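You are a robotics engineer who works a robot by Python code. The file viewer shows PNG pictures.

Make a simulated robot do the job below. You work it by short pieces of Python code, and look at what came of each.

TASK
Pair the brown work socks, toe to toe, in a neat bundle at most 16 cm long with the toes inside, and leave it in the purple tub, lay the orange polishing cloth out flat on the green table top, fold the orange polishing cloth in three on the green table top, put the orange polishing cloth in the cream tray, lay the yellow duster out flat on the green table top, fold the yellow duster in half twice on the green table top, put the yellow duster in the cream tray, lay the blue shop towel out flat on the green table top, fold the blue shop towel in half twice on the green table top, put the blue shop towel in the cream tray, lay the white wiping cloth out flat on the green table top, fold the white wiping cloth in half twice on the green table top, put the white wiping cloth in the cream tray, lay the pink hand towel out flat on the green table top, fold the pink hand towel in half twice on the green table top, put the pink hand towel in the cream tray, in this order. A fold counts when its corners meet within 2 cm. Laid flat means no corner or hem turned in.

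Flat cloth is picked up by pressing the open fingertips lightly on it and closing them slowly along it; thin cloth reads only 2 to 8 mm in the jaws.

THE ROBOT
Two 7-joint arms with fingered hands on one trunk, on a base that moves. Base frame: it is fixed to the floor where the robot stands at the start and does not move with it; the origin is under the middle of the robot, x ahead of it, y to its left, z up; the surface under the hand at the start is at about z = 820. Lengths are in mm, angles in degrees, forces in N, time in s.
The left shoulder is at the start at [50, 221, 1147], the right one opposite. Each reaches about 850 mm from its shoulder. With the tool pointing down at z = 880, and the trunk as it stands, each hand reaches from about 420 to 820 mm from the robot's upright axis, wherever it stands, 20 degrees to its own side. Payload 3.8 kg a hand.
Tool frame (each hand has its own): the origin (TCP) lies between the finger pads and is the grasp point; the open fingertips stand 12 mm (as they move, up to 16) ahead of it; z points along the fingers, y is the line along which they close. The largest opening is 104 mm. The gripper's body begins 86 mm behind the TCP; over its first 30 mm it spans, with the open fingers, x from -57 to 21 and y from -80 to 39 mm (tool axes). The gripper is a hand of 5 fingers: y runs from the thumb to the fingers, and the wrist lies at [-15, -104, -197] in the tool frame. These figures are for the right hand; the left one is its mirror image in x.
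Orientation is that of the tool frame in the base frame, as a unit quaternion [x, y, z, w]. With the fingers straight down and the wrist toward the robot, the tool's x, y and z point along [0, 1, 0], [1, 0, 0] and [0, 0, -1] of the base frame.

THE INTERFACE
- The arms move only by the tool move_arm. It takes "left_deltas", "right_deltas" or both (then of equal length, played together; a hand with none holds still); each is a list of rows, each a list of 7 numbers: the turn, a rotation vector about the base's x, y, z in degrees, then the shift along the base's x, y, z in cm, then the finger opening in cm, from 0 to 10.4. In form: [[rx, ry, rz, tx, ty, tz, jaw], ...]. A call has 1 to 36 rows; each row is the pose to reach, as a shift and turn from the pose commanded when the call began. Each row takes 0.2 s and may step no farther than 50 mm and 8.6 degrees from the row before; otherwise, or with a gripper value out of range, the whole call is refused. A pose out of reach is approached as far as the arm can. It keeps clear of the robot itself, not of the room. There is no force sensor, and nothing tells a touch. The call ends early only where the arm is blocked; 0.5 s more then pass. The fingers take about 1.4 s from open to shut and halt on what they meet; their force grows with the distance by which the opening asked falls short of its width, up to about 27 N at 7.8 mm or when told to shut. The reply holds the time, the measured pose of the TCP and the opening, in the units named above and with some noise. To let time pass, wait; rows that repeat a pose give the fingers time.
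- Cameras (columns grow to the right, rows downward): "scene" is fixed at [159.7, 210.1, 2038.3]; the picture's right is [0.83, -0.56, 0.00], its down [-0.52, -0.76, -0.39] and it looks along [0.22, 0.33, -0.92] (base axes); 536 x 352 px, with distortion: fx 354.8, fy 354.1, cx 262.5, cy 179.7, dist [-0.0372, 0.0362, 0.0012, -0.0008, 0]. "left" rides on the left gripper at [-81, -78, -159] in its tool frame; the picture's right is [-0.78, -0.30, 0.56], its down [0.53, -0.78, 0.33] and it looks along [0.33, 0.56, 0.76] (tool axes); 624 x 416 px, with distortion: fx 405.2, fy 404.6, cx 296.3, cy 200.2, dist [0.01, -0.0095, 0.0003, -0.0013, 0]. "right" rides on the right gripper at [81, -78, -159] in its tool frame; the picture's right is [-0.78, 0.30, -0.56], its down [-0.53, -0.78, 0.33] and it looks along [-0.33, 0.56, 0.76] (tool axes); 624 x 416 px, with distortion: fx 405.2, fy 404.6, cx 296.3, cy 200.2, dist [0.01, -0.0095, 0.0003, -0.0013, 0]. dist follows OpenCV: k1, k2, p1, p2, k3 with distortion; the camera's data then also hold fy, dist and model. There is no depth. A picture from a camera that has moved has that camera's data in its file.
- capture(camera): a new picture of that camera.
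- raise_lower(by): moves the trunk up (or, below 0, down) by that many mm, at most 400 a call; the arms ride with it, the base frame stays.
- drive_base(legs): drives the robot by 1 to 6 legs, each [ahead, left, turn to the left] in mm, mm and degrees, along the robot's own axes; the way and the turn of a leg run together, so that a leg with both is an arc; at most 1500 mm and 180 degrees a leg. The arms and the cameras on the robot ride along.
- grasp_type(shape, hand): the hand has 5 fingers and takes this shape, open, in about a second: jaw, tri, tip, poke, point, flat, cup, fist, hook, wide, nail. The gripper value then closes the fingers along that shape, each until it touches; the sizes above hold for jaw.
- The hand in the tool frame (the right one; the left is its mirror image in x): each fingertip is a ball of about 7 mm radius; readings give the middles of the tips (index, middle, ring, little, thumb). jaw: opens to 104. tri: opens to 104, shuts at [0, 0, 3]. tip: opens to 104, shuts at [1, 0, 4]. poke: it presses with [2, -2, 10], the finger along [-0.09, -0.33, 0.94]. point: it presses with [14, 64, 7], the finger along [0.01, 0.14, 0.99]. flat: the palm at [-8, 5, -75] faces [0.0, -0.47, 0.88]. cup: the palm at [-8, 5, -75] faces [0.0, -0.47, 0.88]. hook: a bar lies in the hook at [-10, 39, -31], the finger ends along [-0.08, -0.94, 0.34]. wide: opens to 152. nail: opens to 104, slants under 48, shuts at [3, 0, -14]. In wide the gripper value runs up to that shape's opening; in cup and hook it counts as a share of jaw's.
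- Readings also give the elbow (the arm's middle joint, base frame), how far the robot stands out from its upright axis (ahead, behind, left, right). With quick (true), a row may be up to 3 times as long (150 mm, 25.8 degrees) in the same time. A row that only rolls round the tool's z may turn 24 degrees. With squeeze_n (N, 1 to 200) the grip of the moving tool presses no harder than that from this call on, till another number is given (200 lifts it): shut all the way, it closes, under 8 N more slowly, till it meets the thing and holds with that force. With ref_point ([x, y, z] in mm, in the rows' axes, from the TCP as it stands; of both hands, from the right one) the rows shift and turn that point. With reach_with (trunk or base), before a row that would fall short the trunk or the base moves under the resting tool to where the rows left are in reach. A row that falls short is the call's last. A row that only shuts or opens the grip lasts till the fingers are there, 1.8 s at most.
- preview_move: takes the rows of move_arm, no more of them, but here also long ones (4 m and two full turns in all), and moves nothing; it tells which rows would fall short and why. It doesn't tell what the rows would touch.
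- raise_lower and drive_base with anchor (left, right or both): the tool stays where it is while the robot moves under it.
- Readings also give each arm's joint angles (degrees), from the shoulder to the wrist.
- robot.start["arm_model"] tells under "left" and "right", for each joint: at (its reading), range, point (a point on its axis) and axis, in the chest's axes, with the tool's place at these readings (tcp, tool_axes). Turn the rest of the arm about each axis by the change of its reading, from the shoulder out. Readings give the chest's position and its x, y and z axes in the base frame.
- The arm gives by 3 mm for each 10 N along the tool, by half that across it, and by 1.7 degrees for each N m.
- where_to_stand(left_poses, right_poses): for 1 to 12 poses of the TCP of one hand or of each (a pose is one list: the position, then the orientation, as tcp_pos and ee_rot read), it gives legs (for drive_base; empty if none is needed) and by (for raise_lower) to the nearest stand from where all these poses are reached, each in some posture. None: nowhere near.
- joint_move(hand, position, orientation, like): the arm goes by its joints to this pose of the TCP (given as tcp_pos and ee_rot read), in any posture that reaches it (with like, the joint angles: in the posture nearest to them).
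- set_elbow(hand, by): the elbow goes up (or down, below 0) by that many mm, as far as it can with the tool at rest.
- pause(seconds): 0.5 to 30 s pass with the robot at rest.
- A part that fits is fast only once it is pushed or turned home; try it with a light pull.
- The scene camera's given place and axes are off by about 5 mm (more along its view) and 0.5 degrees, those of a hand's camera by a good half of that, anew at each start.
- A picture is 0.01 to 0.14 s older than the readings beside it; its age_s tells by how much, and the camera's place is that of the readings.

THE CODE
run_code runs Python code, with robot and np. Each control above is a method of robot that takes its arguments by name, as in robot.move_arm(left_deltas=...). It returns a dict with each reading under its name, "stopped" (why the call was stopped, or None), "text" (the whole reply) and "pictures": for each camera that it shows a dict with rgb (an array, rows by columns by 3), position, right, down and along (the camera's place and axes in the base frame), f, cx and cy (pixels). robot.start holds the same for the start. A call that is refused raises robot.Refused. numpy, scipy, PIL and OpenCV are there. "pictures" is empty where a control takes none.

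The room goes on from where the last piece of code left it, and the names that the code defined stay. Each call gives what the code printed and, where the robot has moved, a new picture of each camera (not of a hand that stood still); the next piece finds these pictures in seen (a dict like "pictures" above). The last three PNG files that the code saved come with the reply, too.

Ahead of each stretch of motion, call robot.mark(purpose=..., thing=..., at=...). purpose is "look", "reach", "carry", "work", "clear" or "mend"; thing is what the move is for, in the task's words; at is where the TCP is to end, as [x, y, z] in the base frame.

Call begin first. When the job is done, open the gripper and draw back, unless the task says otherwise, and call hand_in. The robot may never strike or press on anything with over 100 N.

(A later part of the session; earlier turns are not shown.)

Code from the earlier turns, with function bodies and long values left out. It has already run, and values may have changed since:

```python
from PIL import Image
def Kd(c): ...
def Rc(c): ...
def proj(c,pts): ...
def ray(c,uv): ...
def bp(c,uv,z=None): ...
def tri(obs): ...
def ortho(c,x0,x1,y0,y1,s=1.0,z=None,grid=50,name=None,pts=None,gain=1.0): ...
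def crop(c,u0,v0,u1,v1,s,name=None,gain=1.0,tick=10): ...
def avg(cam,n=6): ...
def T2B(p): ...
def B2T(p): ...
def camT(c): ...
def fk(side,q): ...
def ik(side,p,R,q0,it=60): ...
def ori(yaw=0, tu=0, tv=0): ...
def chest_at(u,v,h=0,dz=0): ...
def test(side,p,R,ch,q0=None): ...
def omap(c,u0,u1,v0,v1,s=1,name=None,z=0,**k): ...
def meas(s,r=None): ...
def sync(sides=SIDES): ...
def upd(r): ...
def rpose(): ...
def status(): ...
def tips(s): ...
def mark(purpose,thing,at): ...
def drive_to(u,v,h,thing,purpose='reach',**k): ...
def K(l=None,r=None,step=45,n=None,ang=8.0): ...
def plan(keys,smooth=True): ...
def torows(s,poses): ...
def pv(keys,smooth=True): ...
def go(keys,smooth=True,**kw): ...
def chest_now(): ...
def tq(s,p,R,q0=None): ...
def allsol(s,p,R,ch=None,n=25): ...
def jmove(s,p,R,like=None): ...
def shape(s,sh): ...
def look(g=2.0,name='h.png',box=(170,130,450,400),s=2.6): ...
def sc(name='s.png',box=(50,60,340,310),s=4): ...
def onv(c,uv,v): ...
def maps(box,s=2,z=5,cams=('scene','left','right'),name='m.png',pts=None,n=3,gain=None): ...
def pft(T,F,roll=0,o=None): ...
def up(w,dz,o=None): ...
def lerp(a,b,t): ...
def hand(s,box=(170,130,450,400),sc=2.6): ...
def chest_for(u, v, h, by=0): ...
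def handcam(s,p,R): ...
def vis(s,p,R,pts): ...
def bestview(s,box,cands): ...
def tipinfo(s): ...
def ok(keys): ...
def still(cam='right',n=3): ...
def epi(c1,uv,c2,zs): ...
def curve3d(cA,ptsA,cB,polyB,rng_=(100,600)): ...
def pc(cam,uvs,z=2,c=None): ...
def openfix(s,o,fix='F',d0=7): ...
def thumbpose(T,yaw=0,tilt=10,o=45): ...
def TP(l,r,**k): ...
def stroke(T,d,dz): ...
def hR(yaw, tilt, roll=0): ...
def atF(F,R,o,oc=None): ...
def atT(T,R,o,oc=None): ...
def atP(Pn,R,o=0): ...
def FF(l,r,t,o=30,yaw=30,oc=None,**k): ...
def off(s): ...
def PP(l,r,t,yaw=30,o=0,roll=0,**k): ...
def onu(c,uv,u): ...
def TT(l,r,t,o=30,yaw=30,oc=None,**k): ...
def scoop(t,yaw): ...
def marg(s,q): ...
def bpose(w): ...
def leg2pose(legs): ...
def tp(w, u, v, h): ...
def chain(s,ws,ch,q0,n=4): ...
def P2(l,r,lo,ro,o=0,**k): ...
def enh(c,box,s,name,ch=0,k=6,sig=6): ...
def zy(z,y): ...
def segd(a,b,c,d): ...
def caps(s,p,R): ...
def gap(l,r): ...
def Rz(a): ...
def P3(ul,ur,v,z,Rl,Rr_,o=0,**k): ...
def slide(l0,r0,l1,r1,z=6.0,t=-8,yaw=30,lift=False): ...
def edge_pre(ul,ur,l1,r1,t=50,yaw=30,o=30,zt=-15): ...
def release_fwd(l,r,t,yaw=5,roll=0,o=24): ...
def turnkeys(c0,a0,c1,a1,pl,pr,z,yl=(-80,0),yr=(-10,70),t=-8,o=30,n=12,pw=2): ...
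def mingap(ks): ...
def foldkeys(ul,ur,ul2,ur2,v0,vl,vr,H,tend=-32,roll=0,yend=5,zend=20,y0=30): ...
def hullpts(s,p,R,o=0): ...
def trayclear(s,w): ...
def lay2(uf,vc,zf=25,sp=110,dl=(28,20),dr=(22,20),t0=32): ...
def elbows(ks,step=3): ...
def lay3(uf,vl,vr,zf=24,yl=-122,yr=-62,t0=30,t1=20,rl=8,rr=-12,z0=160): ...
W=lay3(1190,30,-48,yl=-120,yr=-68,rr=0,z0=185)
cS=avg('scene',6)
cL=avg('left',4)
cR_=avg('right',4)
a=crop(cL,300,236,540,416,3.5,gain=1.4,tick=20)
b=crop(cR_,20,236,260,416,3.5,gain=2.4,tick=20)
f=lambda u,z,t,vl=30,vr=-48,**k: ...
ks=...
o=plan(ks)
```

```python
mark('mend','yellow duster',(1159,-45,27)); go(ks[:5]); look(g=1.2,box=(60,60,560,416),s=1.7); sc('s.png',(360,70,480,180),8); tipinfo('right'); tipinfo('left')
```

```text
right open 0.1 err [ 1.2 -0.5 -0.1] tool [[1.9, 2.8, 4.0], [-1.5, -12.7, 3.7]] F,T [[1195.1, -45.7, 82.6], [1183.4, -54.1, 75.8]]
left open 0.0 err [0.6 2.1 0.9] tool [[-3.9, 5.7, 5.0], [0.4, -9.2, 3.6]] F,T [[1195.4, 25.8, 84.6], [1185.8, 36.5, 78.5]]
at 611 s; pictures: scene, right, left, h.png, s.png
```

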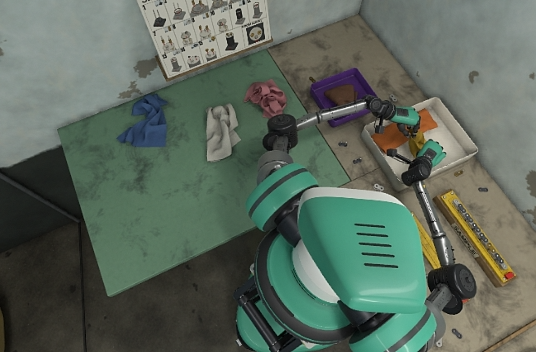

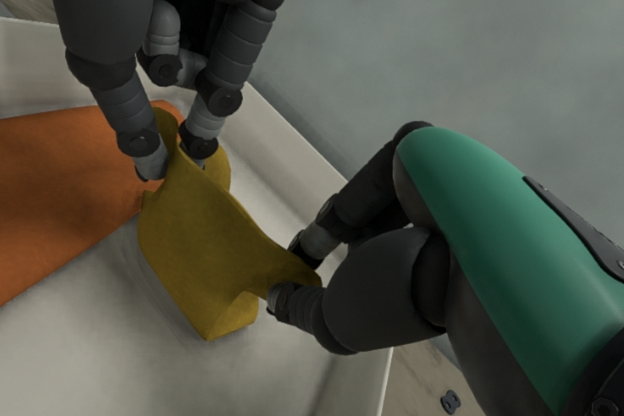

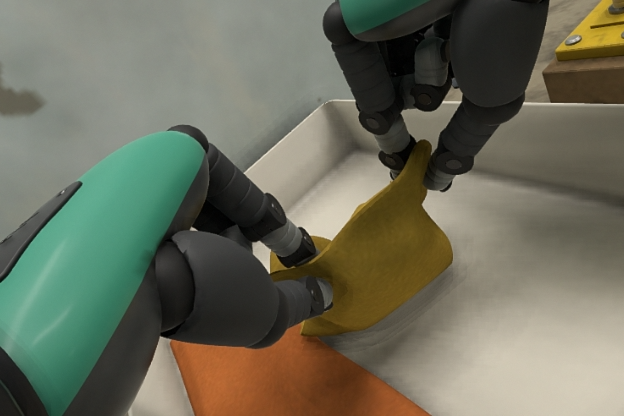

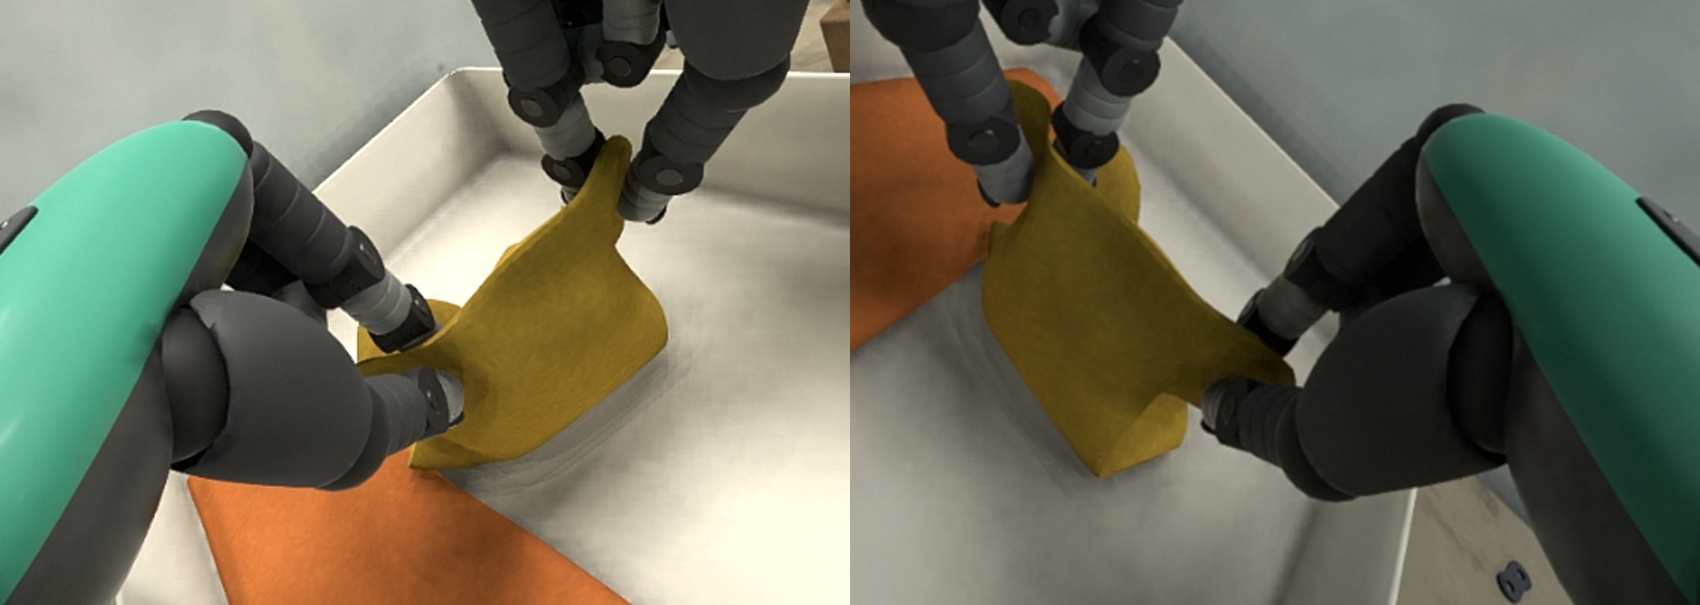

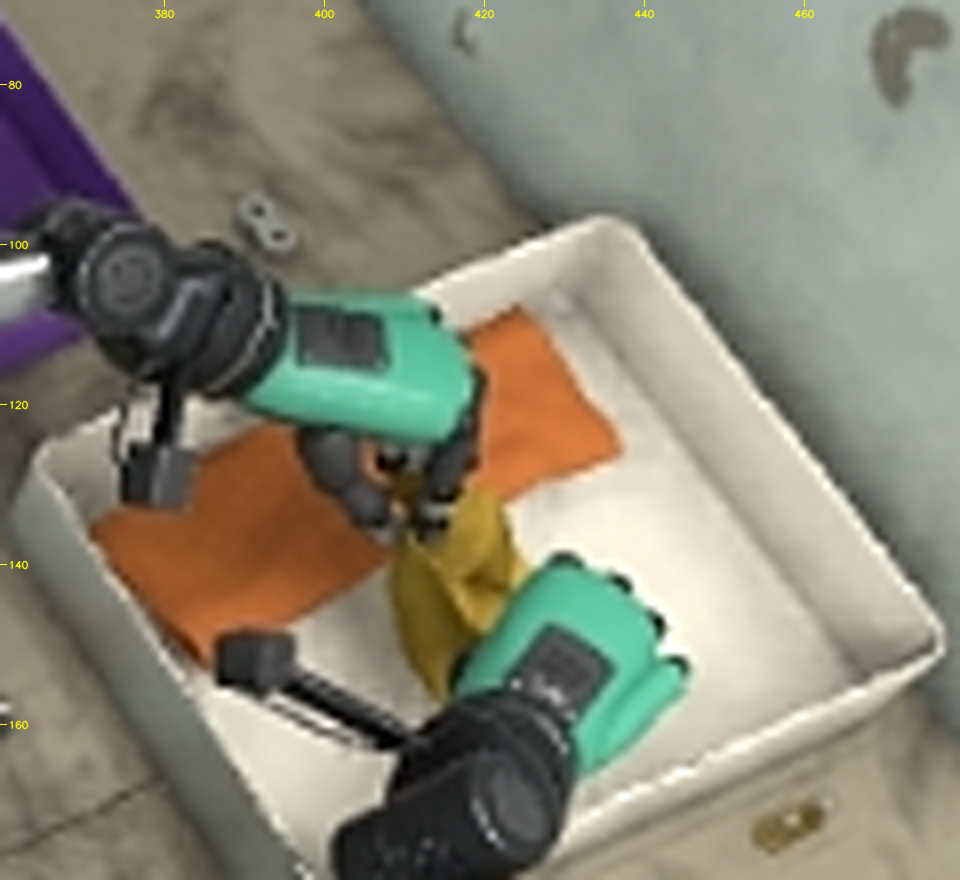

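```python
cS=avg('scene',10); cL=avg('left',4); cR_=avg('right',4)
crop(cS,398,120,438,160,22,'s.png',gain=1.5,tick=5)
a=crop(cL,250,130,470,350,4,gain=1.7,tick=20); b=crop(cR_,110,110,330,350,3.6667,gain=2.6,tick=20)
Image.fromarray(np.hstack([a,b[:a.shape[0]]])).save('h.png')
print(pc('left',[(452,258),(365,328),(302,333),(272,250),(325,238),(360,205)],z=6,c=cL)); print(pc('right',[(207,338),(255,318),(140,245),(143,197),(230,180),(215,143)],z=6,c=cR_))
```

```text
[[1199.4  -49.2]
 [1214.7   19.3]
 [1253.6   48.2]
 [1361.    13.4]
 [1313.3  -21.7]
 [1310.5  -64.2]]
[[1204.6  -43.9]
 [1246.   -60.5]
 [1220.1   25.1]
 [1254.4   53.4]
 [1357.2   33.1]
 [1389.6   74.4]]
at 611 s; pictures: s.png, h.png
```

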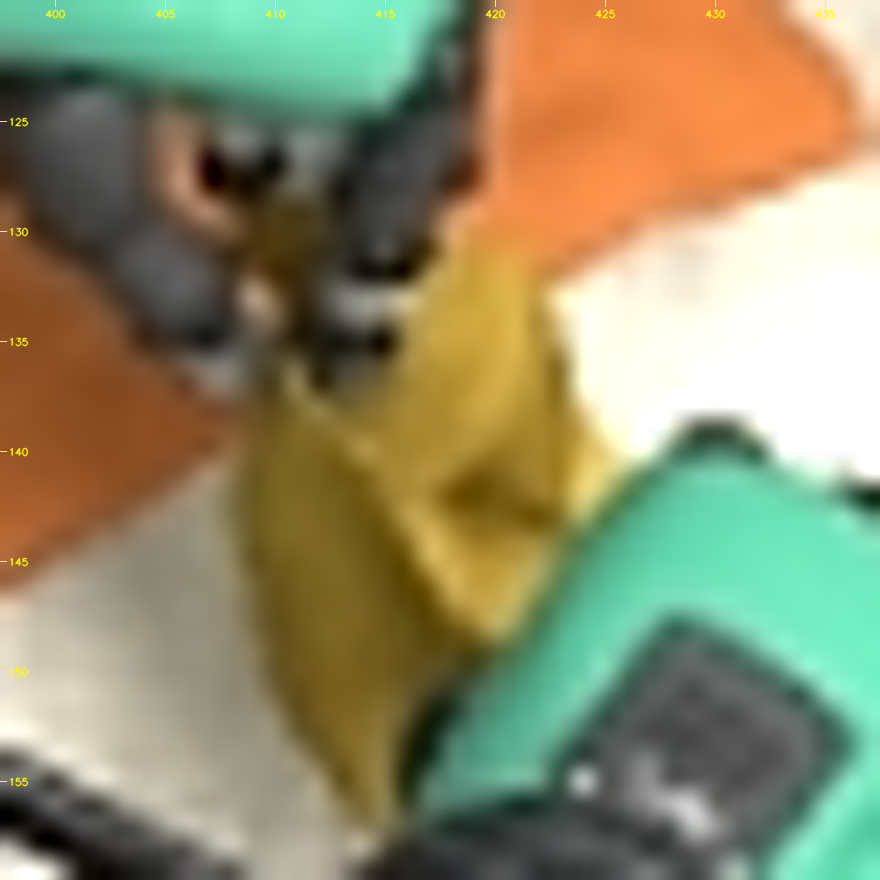

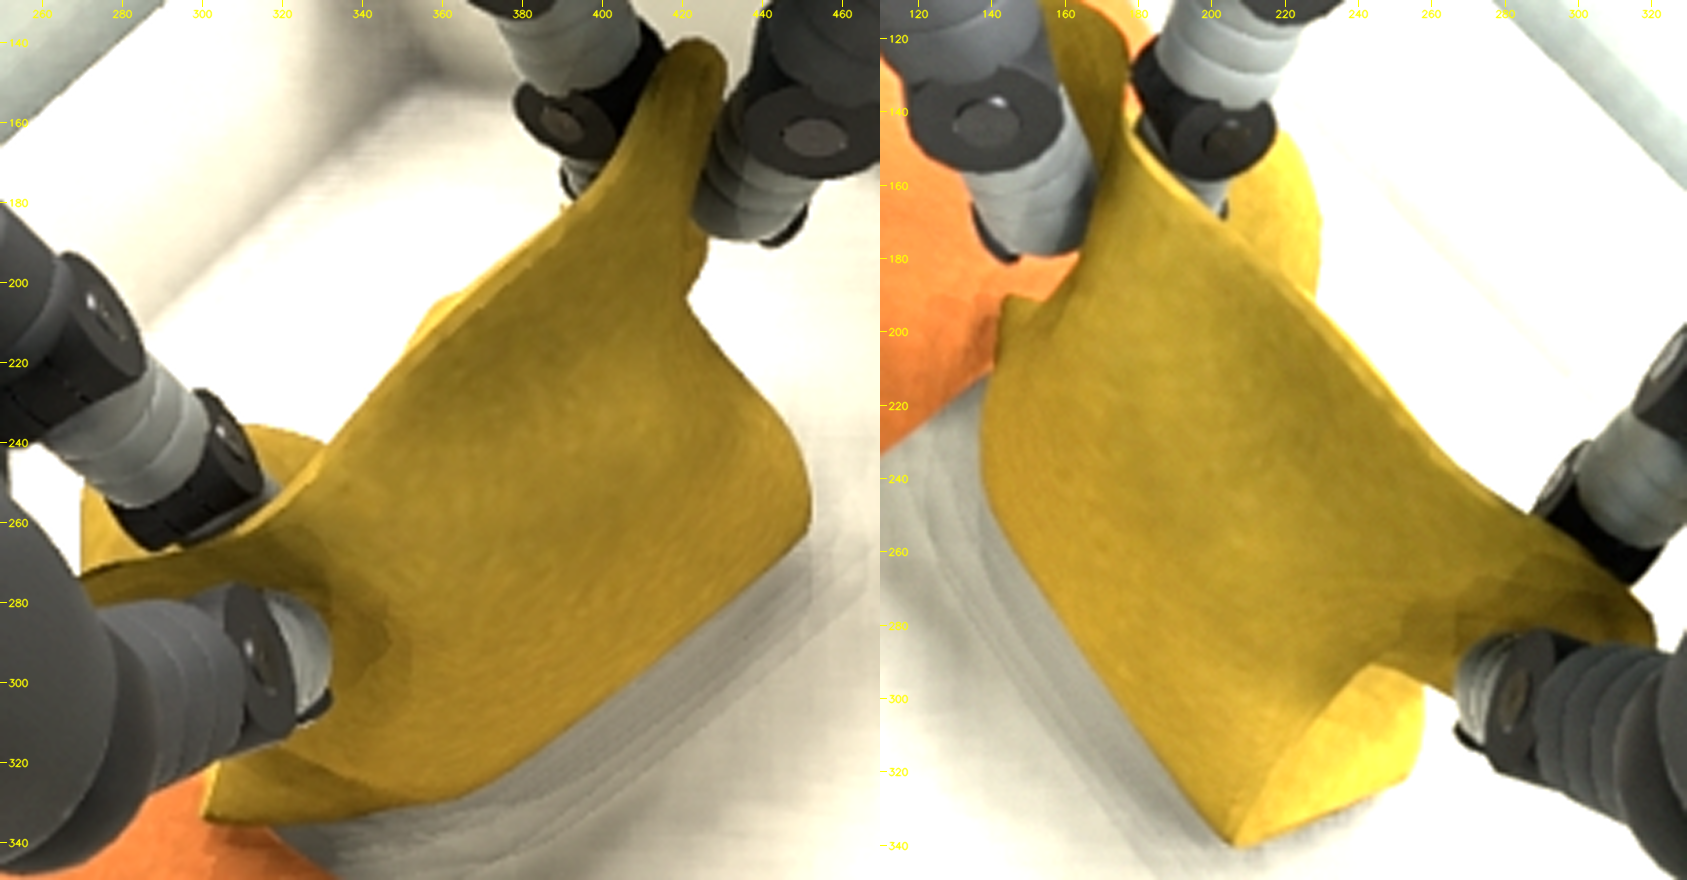

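```python
ks2=[f(1170,50,23,vl=35,vr=-46,step=12),f(1158,25,20,vl=38,vr=-45,step=9)]
go(ks2); look(g=1.3,box=(60,60,560,416),s=1.7); sc('s.png',(360,90,460,180),10); tipinfo('right'); tipinfo('left')
```

```text
right open 0.1 err [ 1.4 -1.2  0.6] tool [[1.9, 2.8, 4.0], [-1.5, -12.7, 3.7]] F,T [[1161.3, -43.4, 26.0], [1149.0, -52.1, 21.0]]
left open 0.0 err [-0.4  0.3  0.7] tool [[-3.9, 5.7, 5.0], [0.4, -9.2, 3.6]] F,T [[1160.6, 31.9, 26.7], [1150.4, 42.9, 22.3]]
at 613 s; pictures: scene, right, left, h.png, s.png
```

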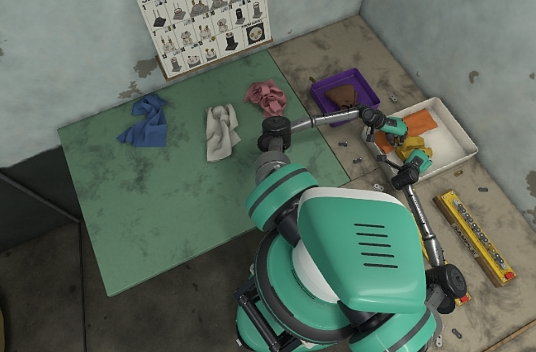

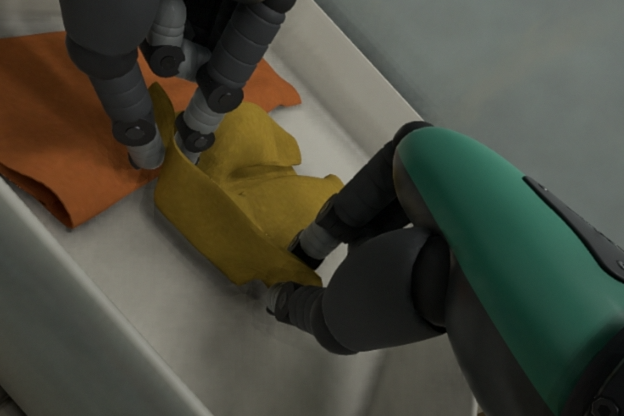

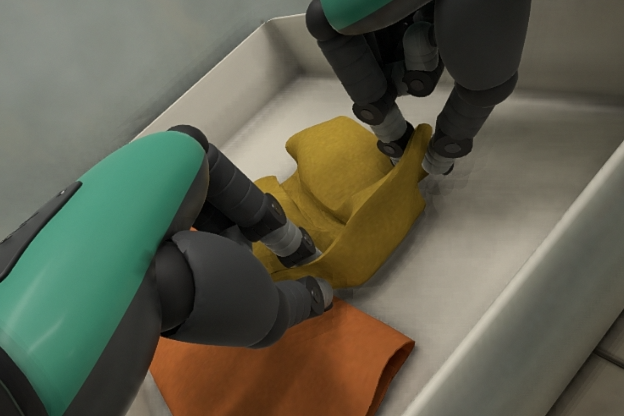

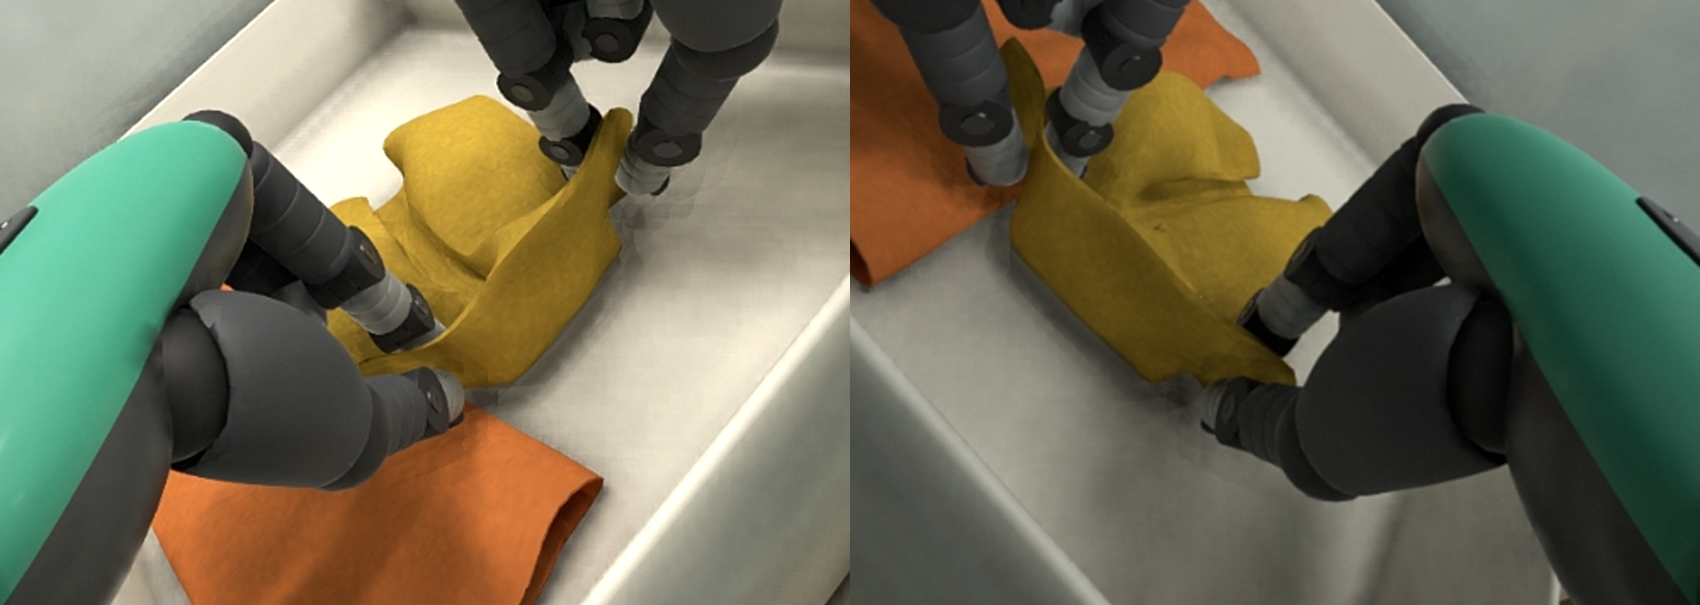

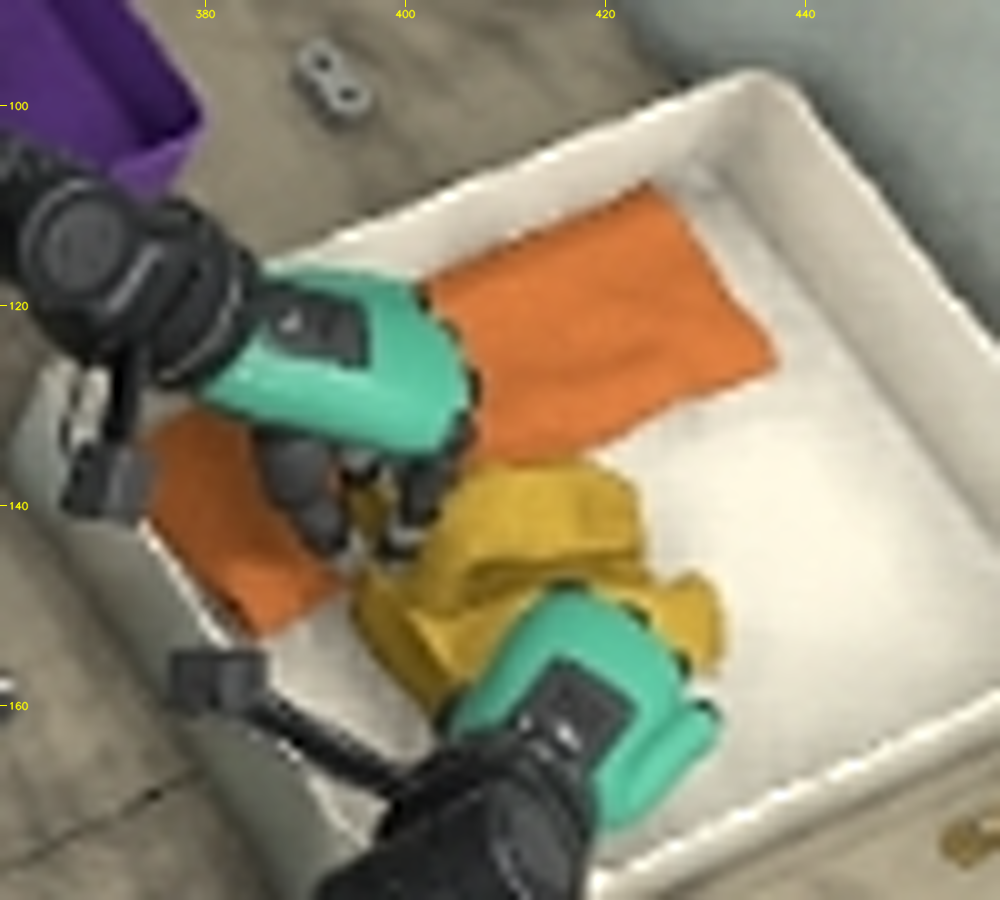

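```python
cS=avg('scene',10); cL=avg('left',4); cR_=avg('right',4)
a=crop(cL,230,100,470,320,4,gain=1.7,tick=20); b=crop(cR_,110,70,350,290,4,gain=2.8,tick=20)
Image.fromarray(np.hstack([a,b[:a.shape[0]]])).save('h.png')
crop(cS,385,125,435,170,18,'s.png',gain=1.5,tick=5)
print(np.c_[epi(cR_,(155,83),cS,np.arange(15,70,6)),epi(cR_,(155,83),cL,np.arange(15,70,6))[:,3:]])
print(proj(camT(cS),tips('left')[[0,4]]))
```

```text
[[1205.    85.    15.   399.8  134.3  214.9  311.9]
 [1196.    80.    21.   399.2  135.3  219.6  307.9]
 [1188.    76.    27.   398.6  136.3  224.8  303.5]
 [1179.    71.    33.   398.   137.2  230.4  298.7]
 [1170.    67.    39.   397.3  138.2  236.6  293.5]
 [1162.    62.    45.   396.7  139.2  243.4  287.7]
 [1153.    58.    51.   396.1  140.2  251.   281.3]
 [1145.    53.    57.   395.4  141.3  259.4  274.1]
 [1136.    49.    63.   394.8  142.3  268.8  266.1]
 [1127.    44.    69.   394.1  143.4  279.5  257. ]]
[[399.33820574 147.95045123]
 [395.11801329 147.25405641]]
at 613 s; pictures: h.png, s.png
```

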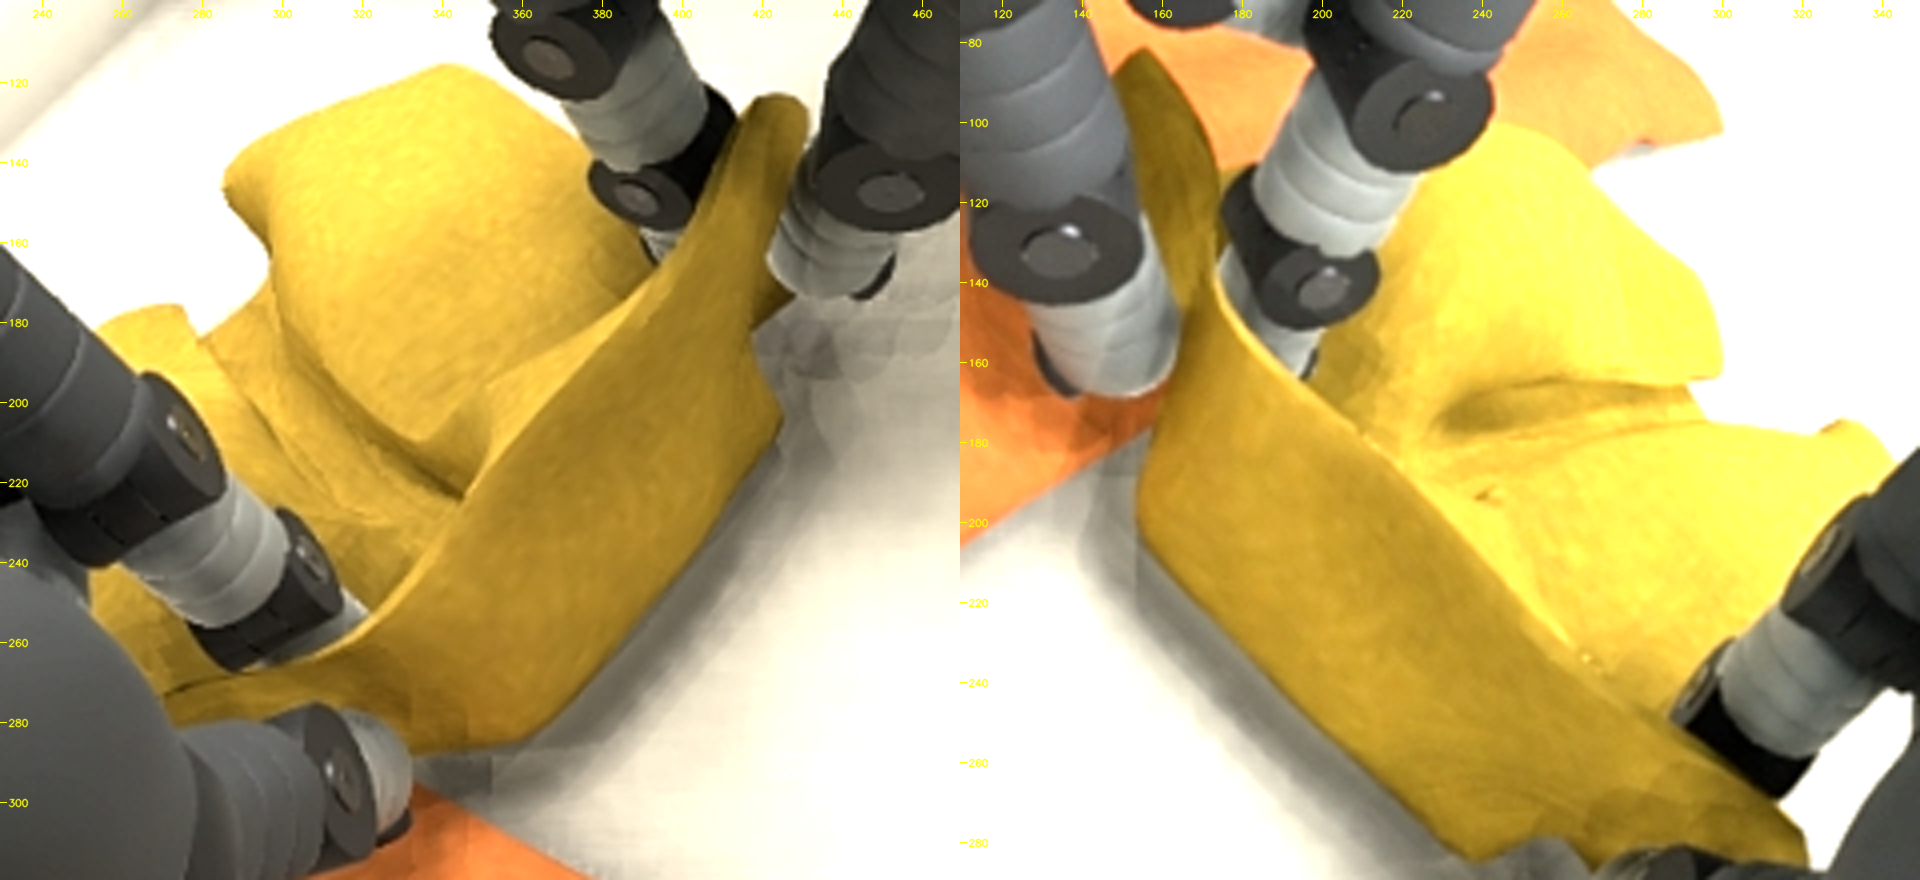

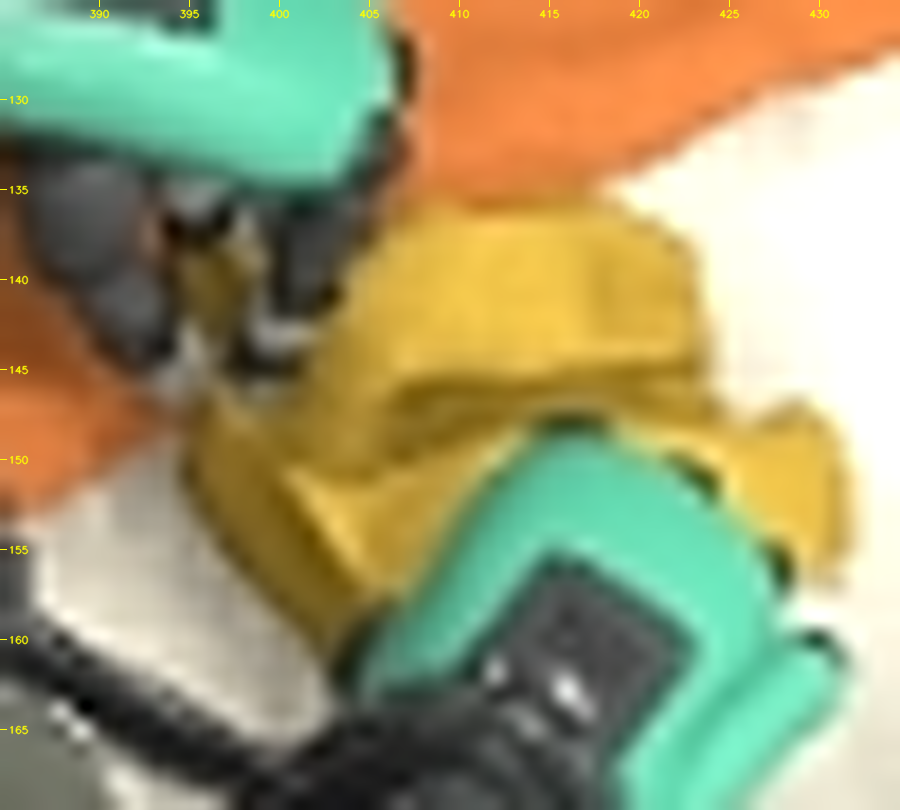

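```python
for sp in (88,112):
  for dy,ro in [(0,20),(0,28),(5,15),(8,15),(10,10),(15,10),(20,0),(10,20)]:
    for tl,tr in [(20,20),(10,28)]:
        l=atP((1220,-30+sp,200),hR(-90-dy,tl,ro)); r=atP((1220,-30,200),hR(-90+dy,tr,-ro))
        a=tq('left',*l[:2]); b=tq('right',*r[:2])
        print(sp,dy,ro,tl,tr,gap(l,r)[0],a[1],b[1],a[0],b[0])
```

```text
88 0 20 20 20 (-4, 'cam', 'cam') 0.0 0.0 [ 68.  49. -53.  83.  73. -43.  18.] [ 77.   4. -67.  74.  15. -69.  80.]
88 0 20 10 28 (29, 'cam', 'cam') 0.0 0.0 [ 75.  44. -55.  75.  77. -54.  17.] [ 72.   5. -66.  78.   3. -68.  82.]
88 0 28 20 20 (49, 'cam', 'cam') 0.0 0.0 [ 65.  47. -47.  79.  85. -43.   8.] [ 72.   7. -63.  78.  14. -62.  81.]
88 0 28 10 28 (56, 'thumb', 'thumb') 0.0 0.0 [ 72.  43. -50.  71.  85. -54.  11.] [ 68.   8. -63.  82.   2. -60.  83.]
88 5 15 20 20 (-11, 'cam', 'cam') 0.0 0.0 [ 70.  48. -53.  82.  74. -45.  12.] [ 79.   4. -68.  73.  18. -68.  74.]
88 5 15 10 28 (24, 'cam', 'cam') 0.0 0.0 [ 76.  43. -56.  74.  77. -56.  11.] [ 74.   5. -68.  77.   6. -67.  77.]
88 8 15 20 20 (5, 'cam', 'cam') 0.0 0.0 [ 69.  47. -51.  80.  78. -46.   5.] [ 78.   5. -68.  73.  20. -66.  72.]
88 8 15 10 28 (32, 'cam', 'cam') 0.0 0.0 [ 76.  42. -54.  72.  79. -57.   6.] [ 74.   6. -67.  78.   8. -64.  75.]
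88 10 10 20 20 (-18, 'cam', 'cam') 0.0 0.0 [ 71.  47. -53.  82.  74. -46.   7.] [ 81.   3. -70.  71.  21. -68.  69.]
88 10 10 10 28 (19, 'cam', 'cam') 0.0 0.0 [ 78.  42. -56.  73.  76. -58.   6.] [ 76.   5. -69.  76.   9. -67.  72.]
88 15 10 20 20 (9, 'cam', 'cam') 0.0 0.0 [ 70.  46. -50.  78.  81. -48.  -4.] [ 80.   5. -69.  72.  24. -64.  64.]
88 15 10 10 28 (32, 'cam', 'cam') 0.0 0.0 [ 78.  41. -55.  70.  81. -59.  -3.] [ 75.   7. -68.  78.  12. -62.  68.]
88 20 0 20 20 (-26, 'cam', 'cam') 0.0 0.0 [ 72.  47. -54.  82.  74. -47.  -4.] [ 83.   2. -72.  69.  25. -67.  58.]
88 20 0 10 28 (10, 'cam', 'cam') 0.0 0.0 [ 79.  42. -58.  74.  75. -59.  -5.] [ 78.   5. -71.  75.  12. -65.  63.]
88 10 20 20 20 (46, 'cam', 'cam') 0.0 0.0 [ 67.  45. -46.  75.  87. -49.  -4.] [ 76.   8. -65.  76.  22. -60.  70.]
88 10 20 10 28 (60, 'thumb', 'thumb') 0.0 0.0 [ 75.  40. -51.  67.  86. -59.  -1.] [ 71.   9. -65.  80.  10. -58.  74.]
112 0 20 20 20 (20, 'cam', 'cam') 0.0 0.0 [ 68.  50. -51.  80.  77. -43.  12.] [ 77.   4. -67.  74.  15. -69.  80.]
112 0 20 10 28 (45, 'cam', 'cam') 0.0 0.0 [ 75.  45. -53.  72.  79. -55.  12.] [ 72.   5. -66.  78.   3. -68.  82.]
112 0 28 20 20 (73, 'cam', 'cam') 0.0 0.0 [ 64.  47. -44.  75.  88. -45.   3.] [ 72.   7. -63.  78.  14. -62.  81.]
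112 0 28 10 28 (80, 'thumb', 'thumb') 0.0 0.0 [ 72.  43. -48.  68.  87. -55.   7.] [ 68.   8. -63.  82.   2. -60.  83.]
112 5 15 20 20 (13, 'cam', 'cam') 0.0 0.0 [ 69.  49. -51.  80.  78. -45.   7.] [ 79.   4. -68.  73.  18. -68.  74.]
112 5 15 10 28 (39, 'cam', 'cam') 0.0 0.0 [ 76.  44. -54.  71.  79. -57.   7.] [ 74.   5. -68.  77.   6. -67.  77.]
112 8 15 20 20 (29, 'cam', 'cam') 0.0 0.0 [ 69.  48. -49.  77.  82. -47.   0.] [ 78.   5. -68.  73.  20. -66.  72.]
112 8 15 10 28 (49, 'cam', 'cam') 0.0 0.0 [ 76.  43. -53.  69.  82. -58.   1.] [ 74.   6. -67.  78.   8. -64.  75.]
112 10 10 20 20 (6, 'cam', 'cam') 0.0 0.0 [ 70.  48. -51.  79.  78. -47.   1.] [ 81.   3. -70.  71.  21. -68.  69.]
112 10 10 10 28 (33, 'cam', 'cam') 0.0 0.0 [ 77.  43. -55.  71.  78. -58.   1.] [ 76.   5. -69.  76.   9. -67.  72.]
112 15 10 20 20 (33, 'cam', 'cam') 0.0 0.0 [ 69.  46. -48.  75.  84. -49.  -9.] [ 80.   5. -69.  72.  24. -64.  64.]
112 15 10 10 28 (50, 'cam', 'cam') 0.0 0.0 [ 77.  41. -53.  67.  83. -60.  -7.] [ 75.   7. -68.  78.  12. -62.  68.]
112 20 0 20 20 (-2, 'cam', 'cam') 0.0 0.0 [ 71.  48. -52.  79.  77. -48.  -9.] [ 83.   2. -72.  69.  25. -67.  58.]
112 20 0 10 28 (23, 'cam', 'cam') 0.0 0.0 [ 79.  42. -56.  71.  77. -59.  -9.] [ 78.   5. -71.  75.  12. -65.  63.]
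112 10 20 20 20 (70, 'cam', 'cam') 0.0 0.0 [ 67.  45. -44.  71.  89. -51.  -9.] [ 76.   8. -65.  76.  22. -60.  70.]
112 10 20 10 28 (84, 'cam', 'cam') 0.0 0.0 [ 75.  40. -49.  63.  87. -61.  -5.] [ 71.   9. -65.  80.  10. -58.  74.]
at 613 s; pictures: none, as the robot has not moved
```

```python
g=lambda u,z,vl,vr,Ll,Lr,**k:K(l=atP((u,vl,z),hR(*Ll)),r=atP((u,vr,z),hR(*Lr)),**k)
ks=[g(1175,75,42,-42,(-116,16,8),(-70,24,0),step=25),g(1205,150,54,-34,(-106,12,8),(-77,27,-6),step=30),g(1215,205,60,-30,(-100,10,8),(-80,28,-9),step=22)]
o=plan(ks); print(len(o['left']),mingap(ks),elbows(ks),[(trayclear('left',a)[0],trayclear('right',b)[0]) for a,b in zip(o['left'],o['right'])][:4])
assert mingap(ks)[0][0]>8 and ok(ks)
mark('mend','yellow duster',(1215,-30,205)); go(ks); robot.pause(seconds=0.5); look(g=1.4,box=(40,60,580,416),s=1.6); sc('s.png',(380,80,480,170),10); tipinfo('right'); tipinfo('left')
```

```text
9 ((12, 'cam', 'cam'), 5) {'left': [206, 229, 265, 285], 'right': [191, 210, 245, 269]} [(35, 17), (51, 30), (67, 47), (81, 63)]
right open 0.1 err [ 1.8 -1.   2.1] tool [[1.9, 2.8, 4.0], [-1.5, -12.7, 3.7]] F,T [[1219.0, -28.6, 208.2], [1206.2, -34.4, 200.8]]
left open 0.0 err [-0.6  0.1  1.7] tool [[-3.9, 5.7, 5.0], [0.4, -9.2, 3.6]] F,T [[1219.4, 55.1, 206.6], [1205.6, 62.0, 204.8]]
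at 616 s; pictures: scene, right, left, h.png, s.png
```

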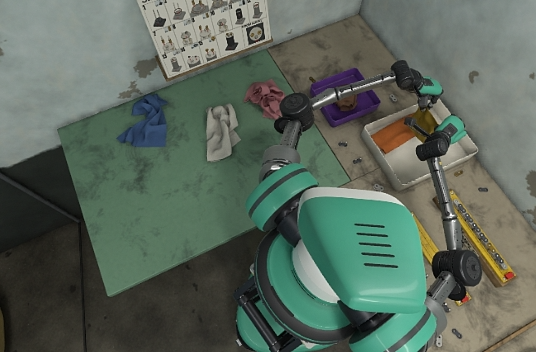

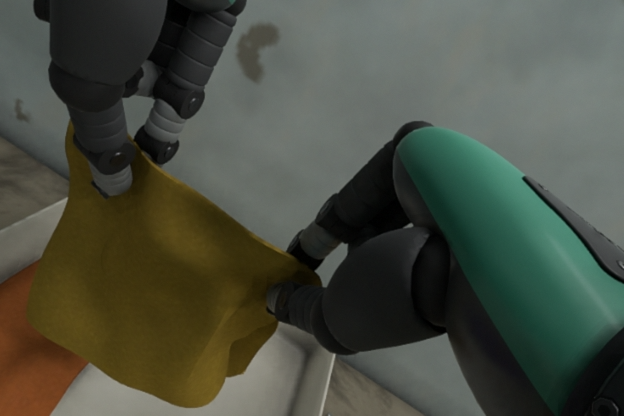

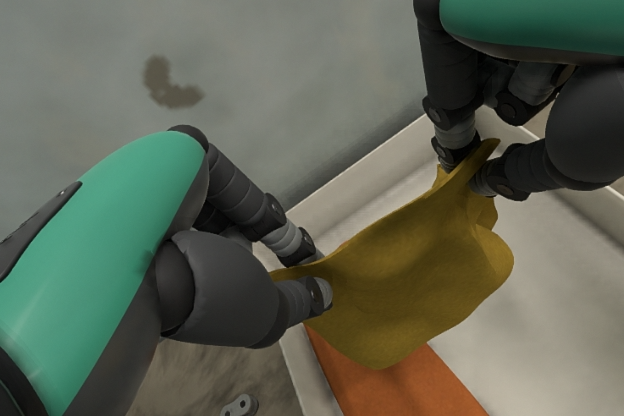

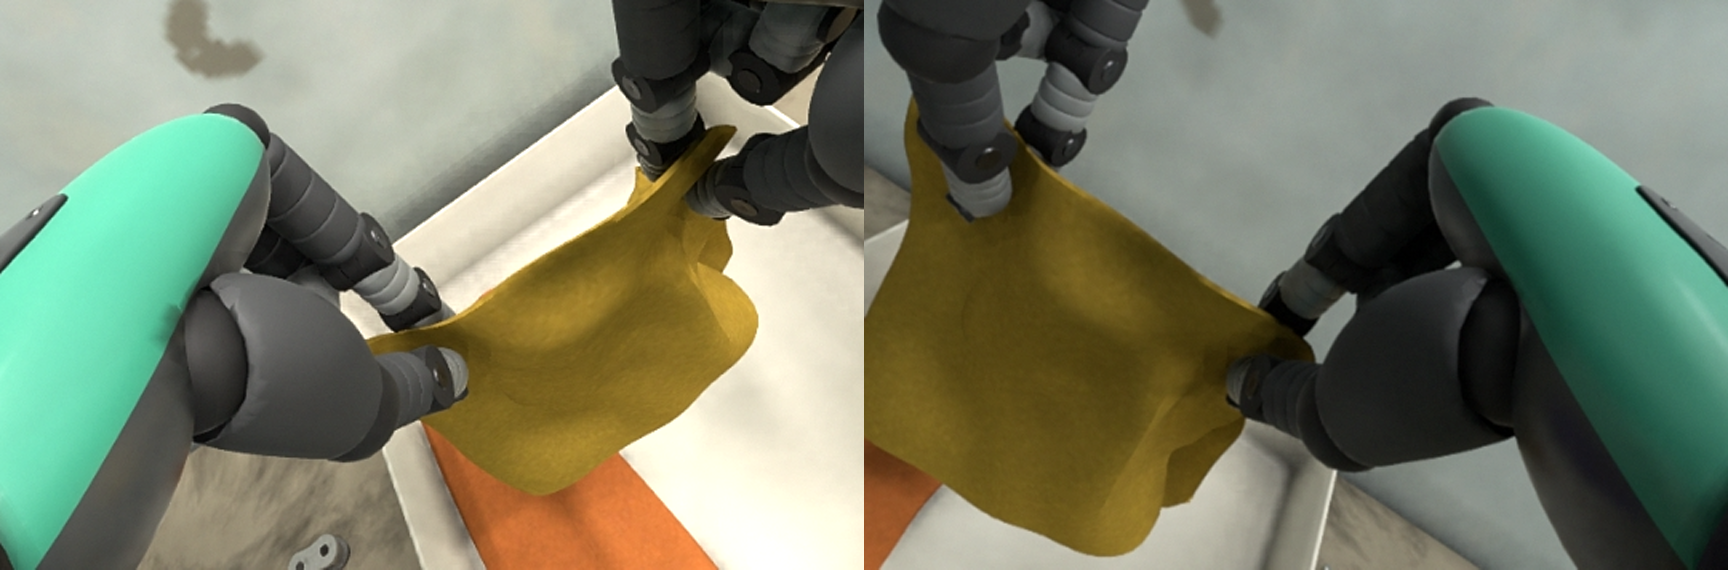

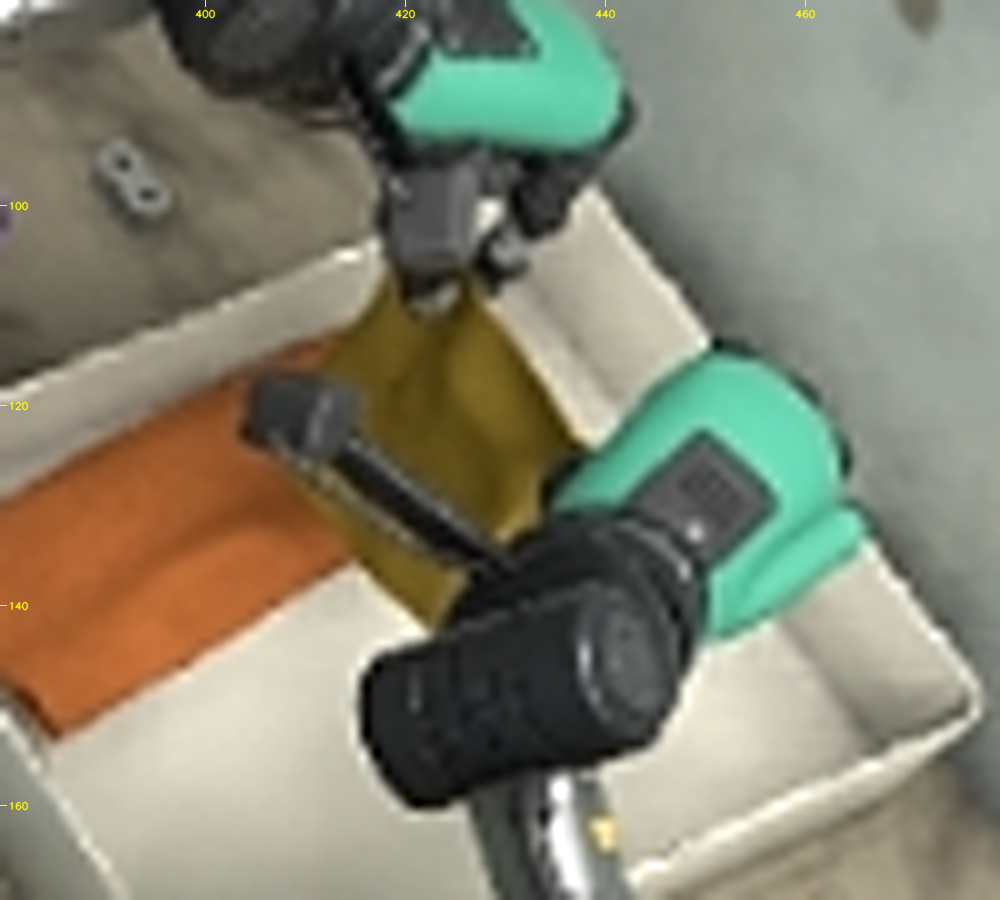

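```python
cS=avg('scene',10); cL=avg('left',4); cR_=avg('right',4)
a=crop(cL,280,120,540,390,3.5,gain=1.7,tick=20); b=crop(cR_,10,140,340,410,3.5,gain=2.8,tick=20)
Image.fromarray(np.hstack([a,b[:a.shape[0]]])).save('h.png')
for uv in [(243,373),(226,376),(200,407),(30,325),(110,375)]:
    print(uv); print(epi(cR_,uv,cL,np.arange(60,130,10)))
```

```text
(243, 373)
[[1279.   -59.    60.   478.6  206.7]
 [1270.   -57.    70.   481.2  208.3]
 [1262.   -55.    80.   483.9  210. ]
 [1254.   -53.    90.   486.9  211.9]
 [1245.   -51.   100.   490.1  213.9]
 [1237.   -49.   110.   493.7  216.1]
 [1229.   -46.   120.   497.6  218.6]]
(226, 376)
[[1268.   -48.    60.   475.7  223.2]
 [1260.   -46.    70.   478.3  224.9]
 [1252.   -45.    80.   481.1  226.6]
 [1244.   -43.    90.   484.2  228.5]
 [1236.   -41.   100.   487.5  230.6]
 [1229.   -39.   110.   491.1  232.8]
 [1221.   -38.   120.   495.1  235.3]]
(200, 407)
[[1236.   -41.    60.   496.4  256.5]
 [1230.   -40.    70.   499.2  258.3]
 [1223.   -38.    80.   502.2  260.2]
 [1216.   -37.    90.   505.5  262.2]
 [1210.   -35.   100.   509.   264.5]
 [1203.   -34.   110.   512.9  266.9]
 [1196.   -32.   120.   517.2  269.6]]
(30, 325)
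[[1222.    80.    60.   372.   364.4]
 [1216.    77.    70.   374.7  366.2]
 [1210.    74.    80.   377.6  368.1]
 [1204.    71.    90.   380.8  370.2]
 [1198.    68.   100.   384.2  372.5]
 [1192.    65.   110.   388.   375. ]
 [1185.    61.   120.   392.2  377.8]]
(110, 375)
[[1222.    21.    60.   438.4  319.2]
 [1216.    20.    70.   441.2  321. ]
 [1210.    19.    80.   444.2  323. ]
 [1204.    18.    90.   447.5  325.1]
 [1198.    17.   100.   451.1  327.4]
 [1191.    16.   110.   455.   329.9]
 [1185.    15.   120.   459.3  332.7]]
at 616 s; pictures: none, as the robot has not moved
```

View h.png

```text
The path h.png is not an absolute path, it should start with `/`. Maybe you meant /h.png?
```

```python
a=crop(cL,280,120,540,390,3.3,gain=1.7,tick=20); b=crop(cR_,10,140,340,410,3.3,gain=2.8,tick=20)
Image.fromarray(np.hstack([a,b[:a.shape[0]]])).save('h2.png')
```

```text
at 616 s; pictures: h2.png
```

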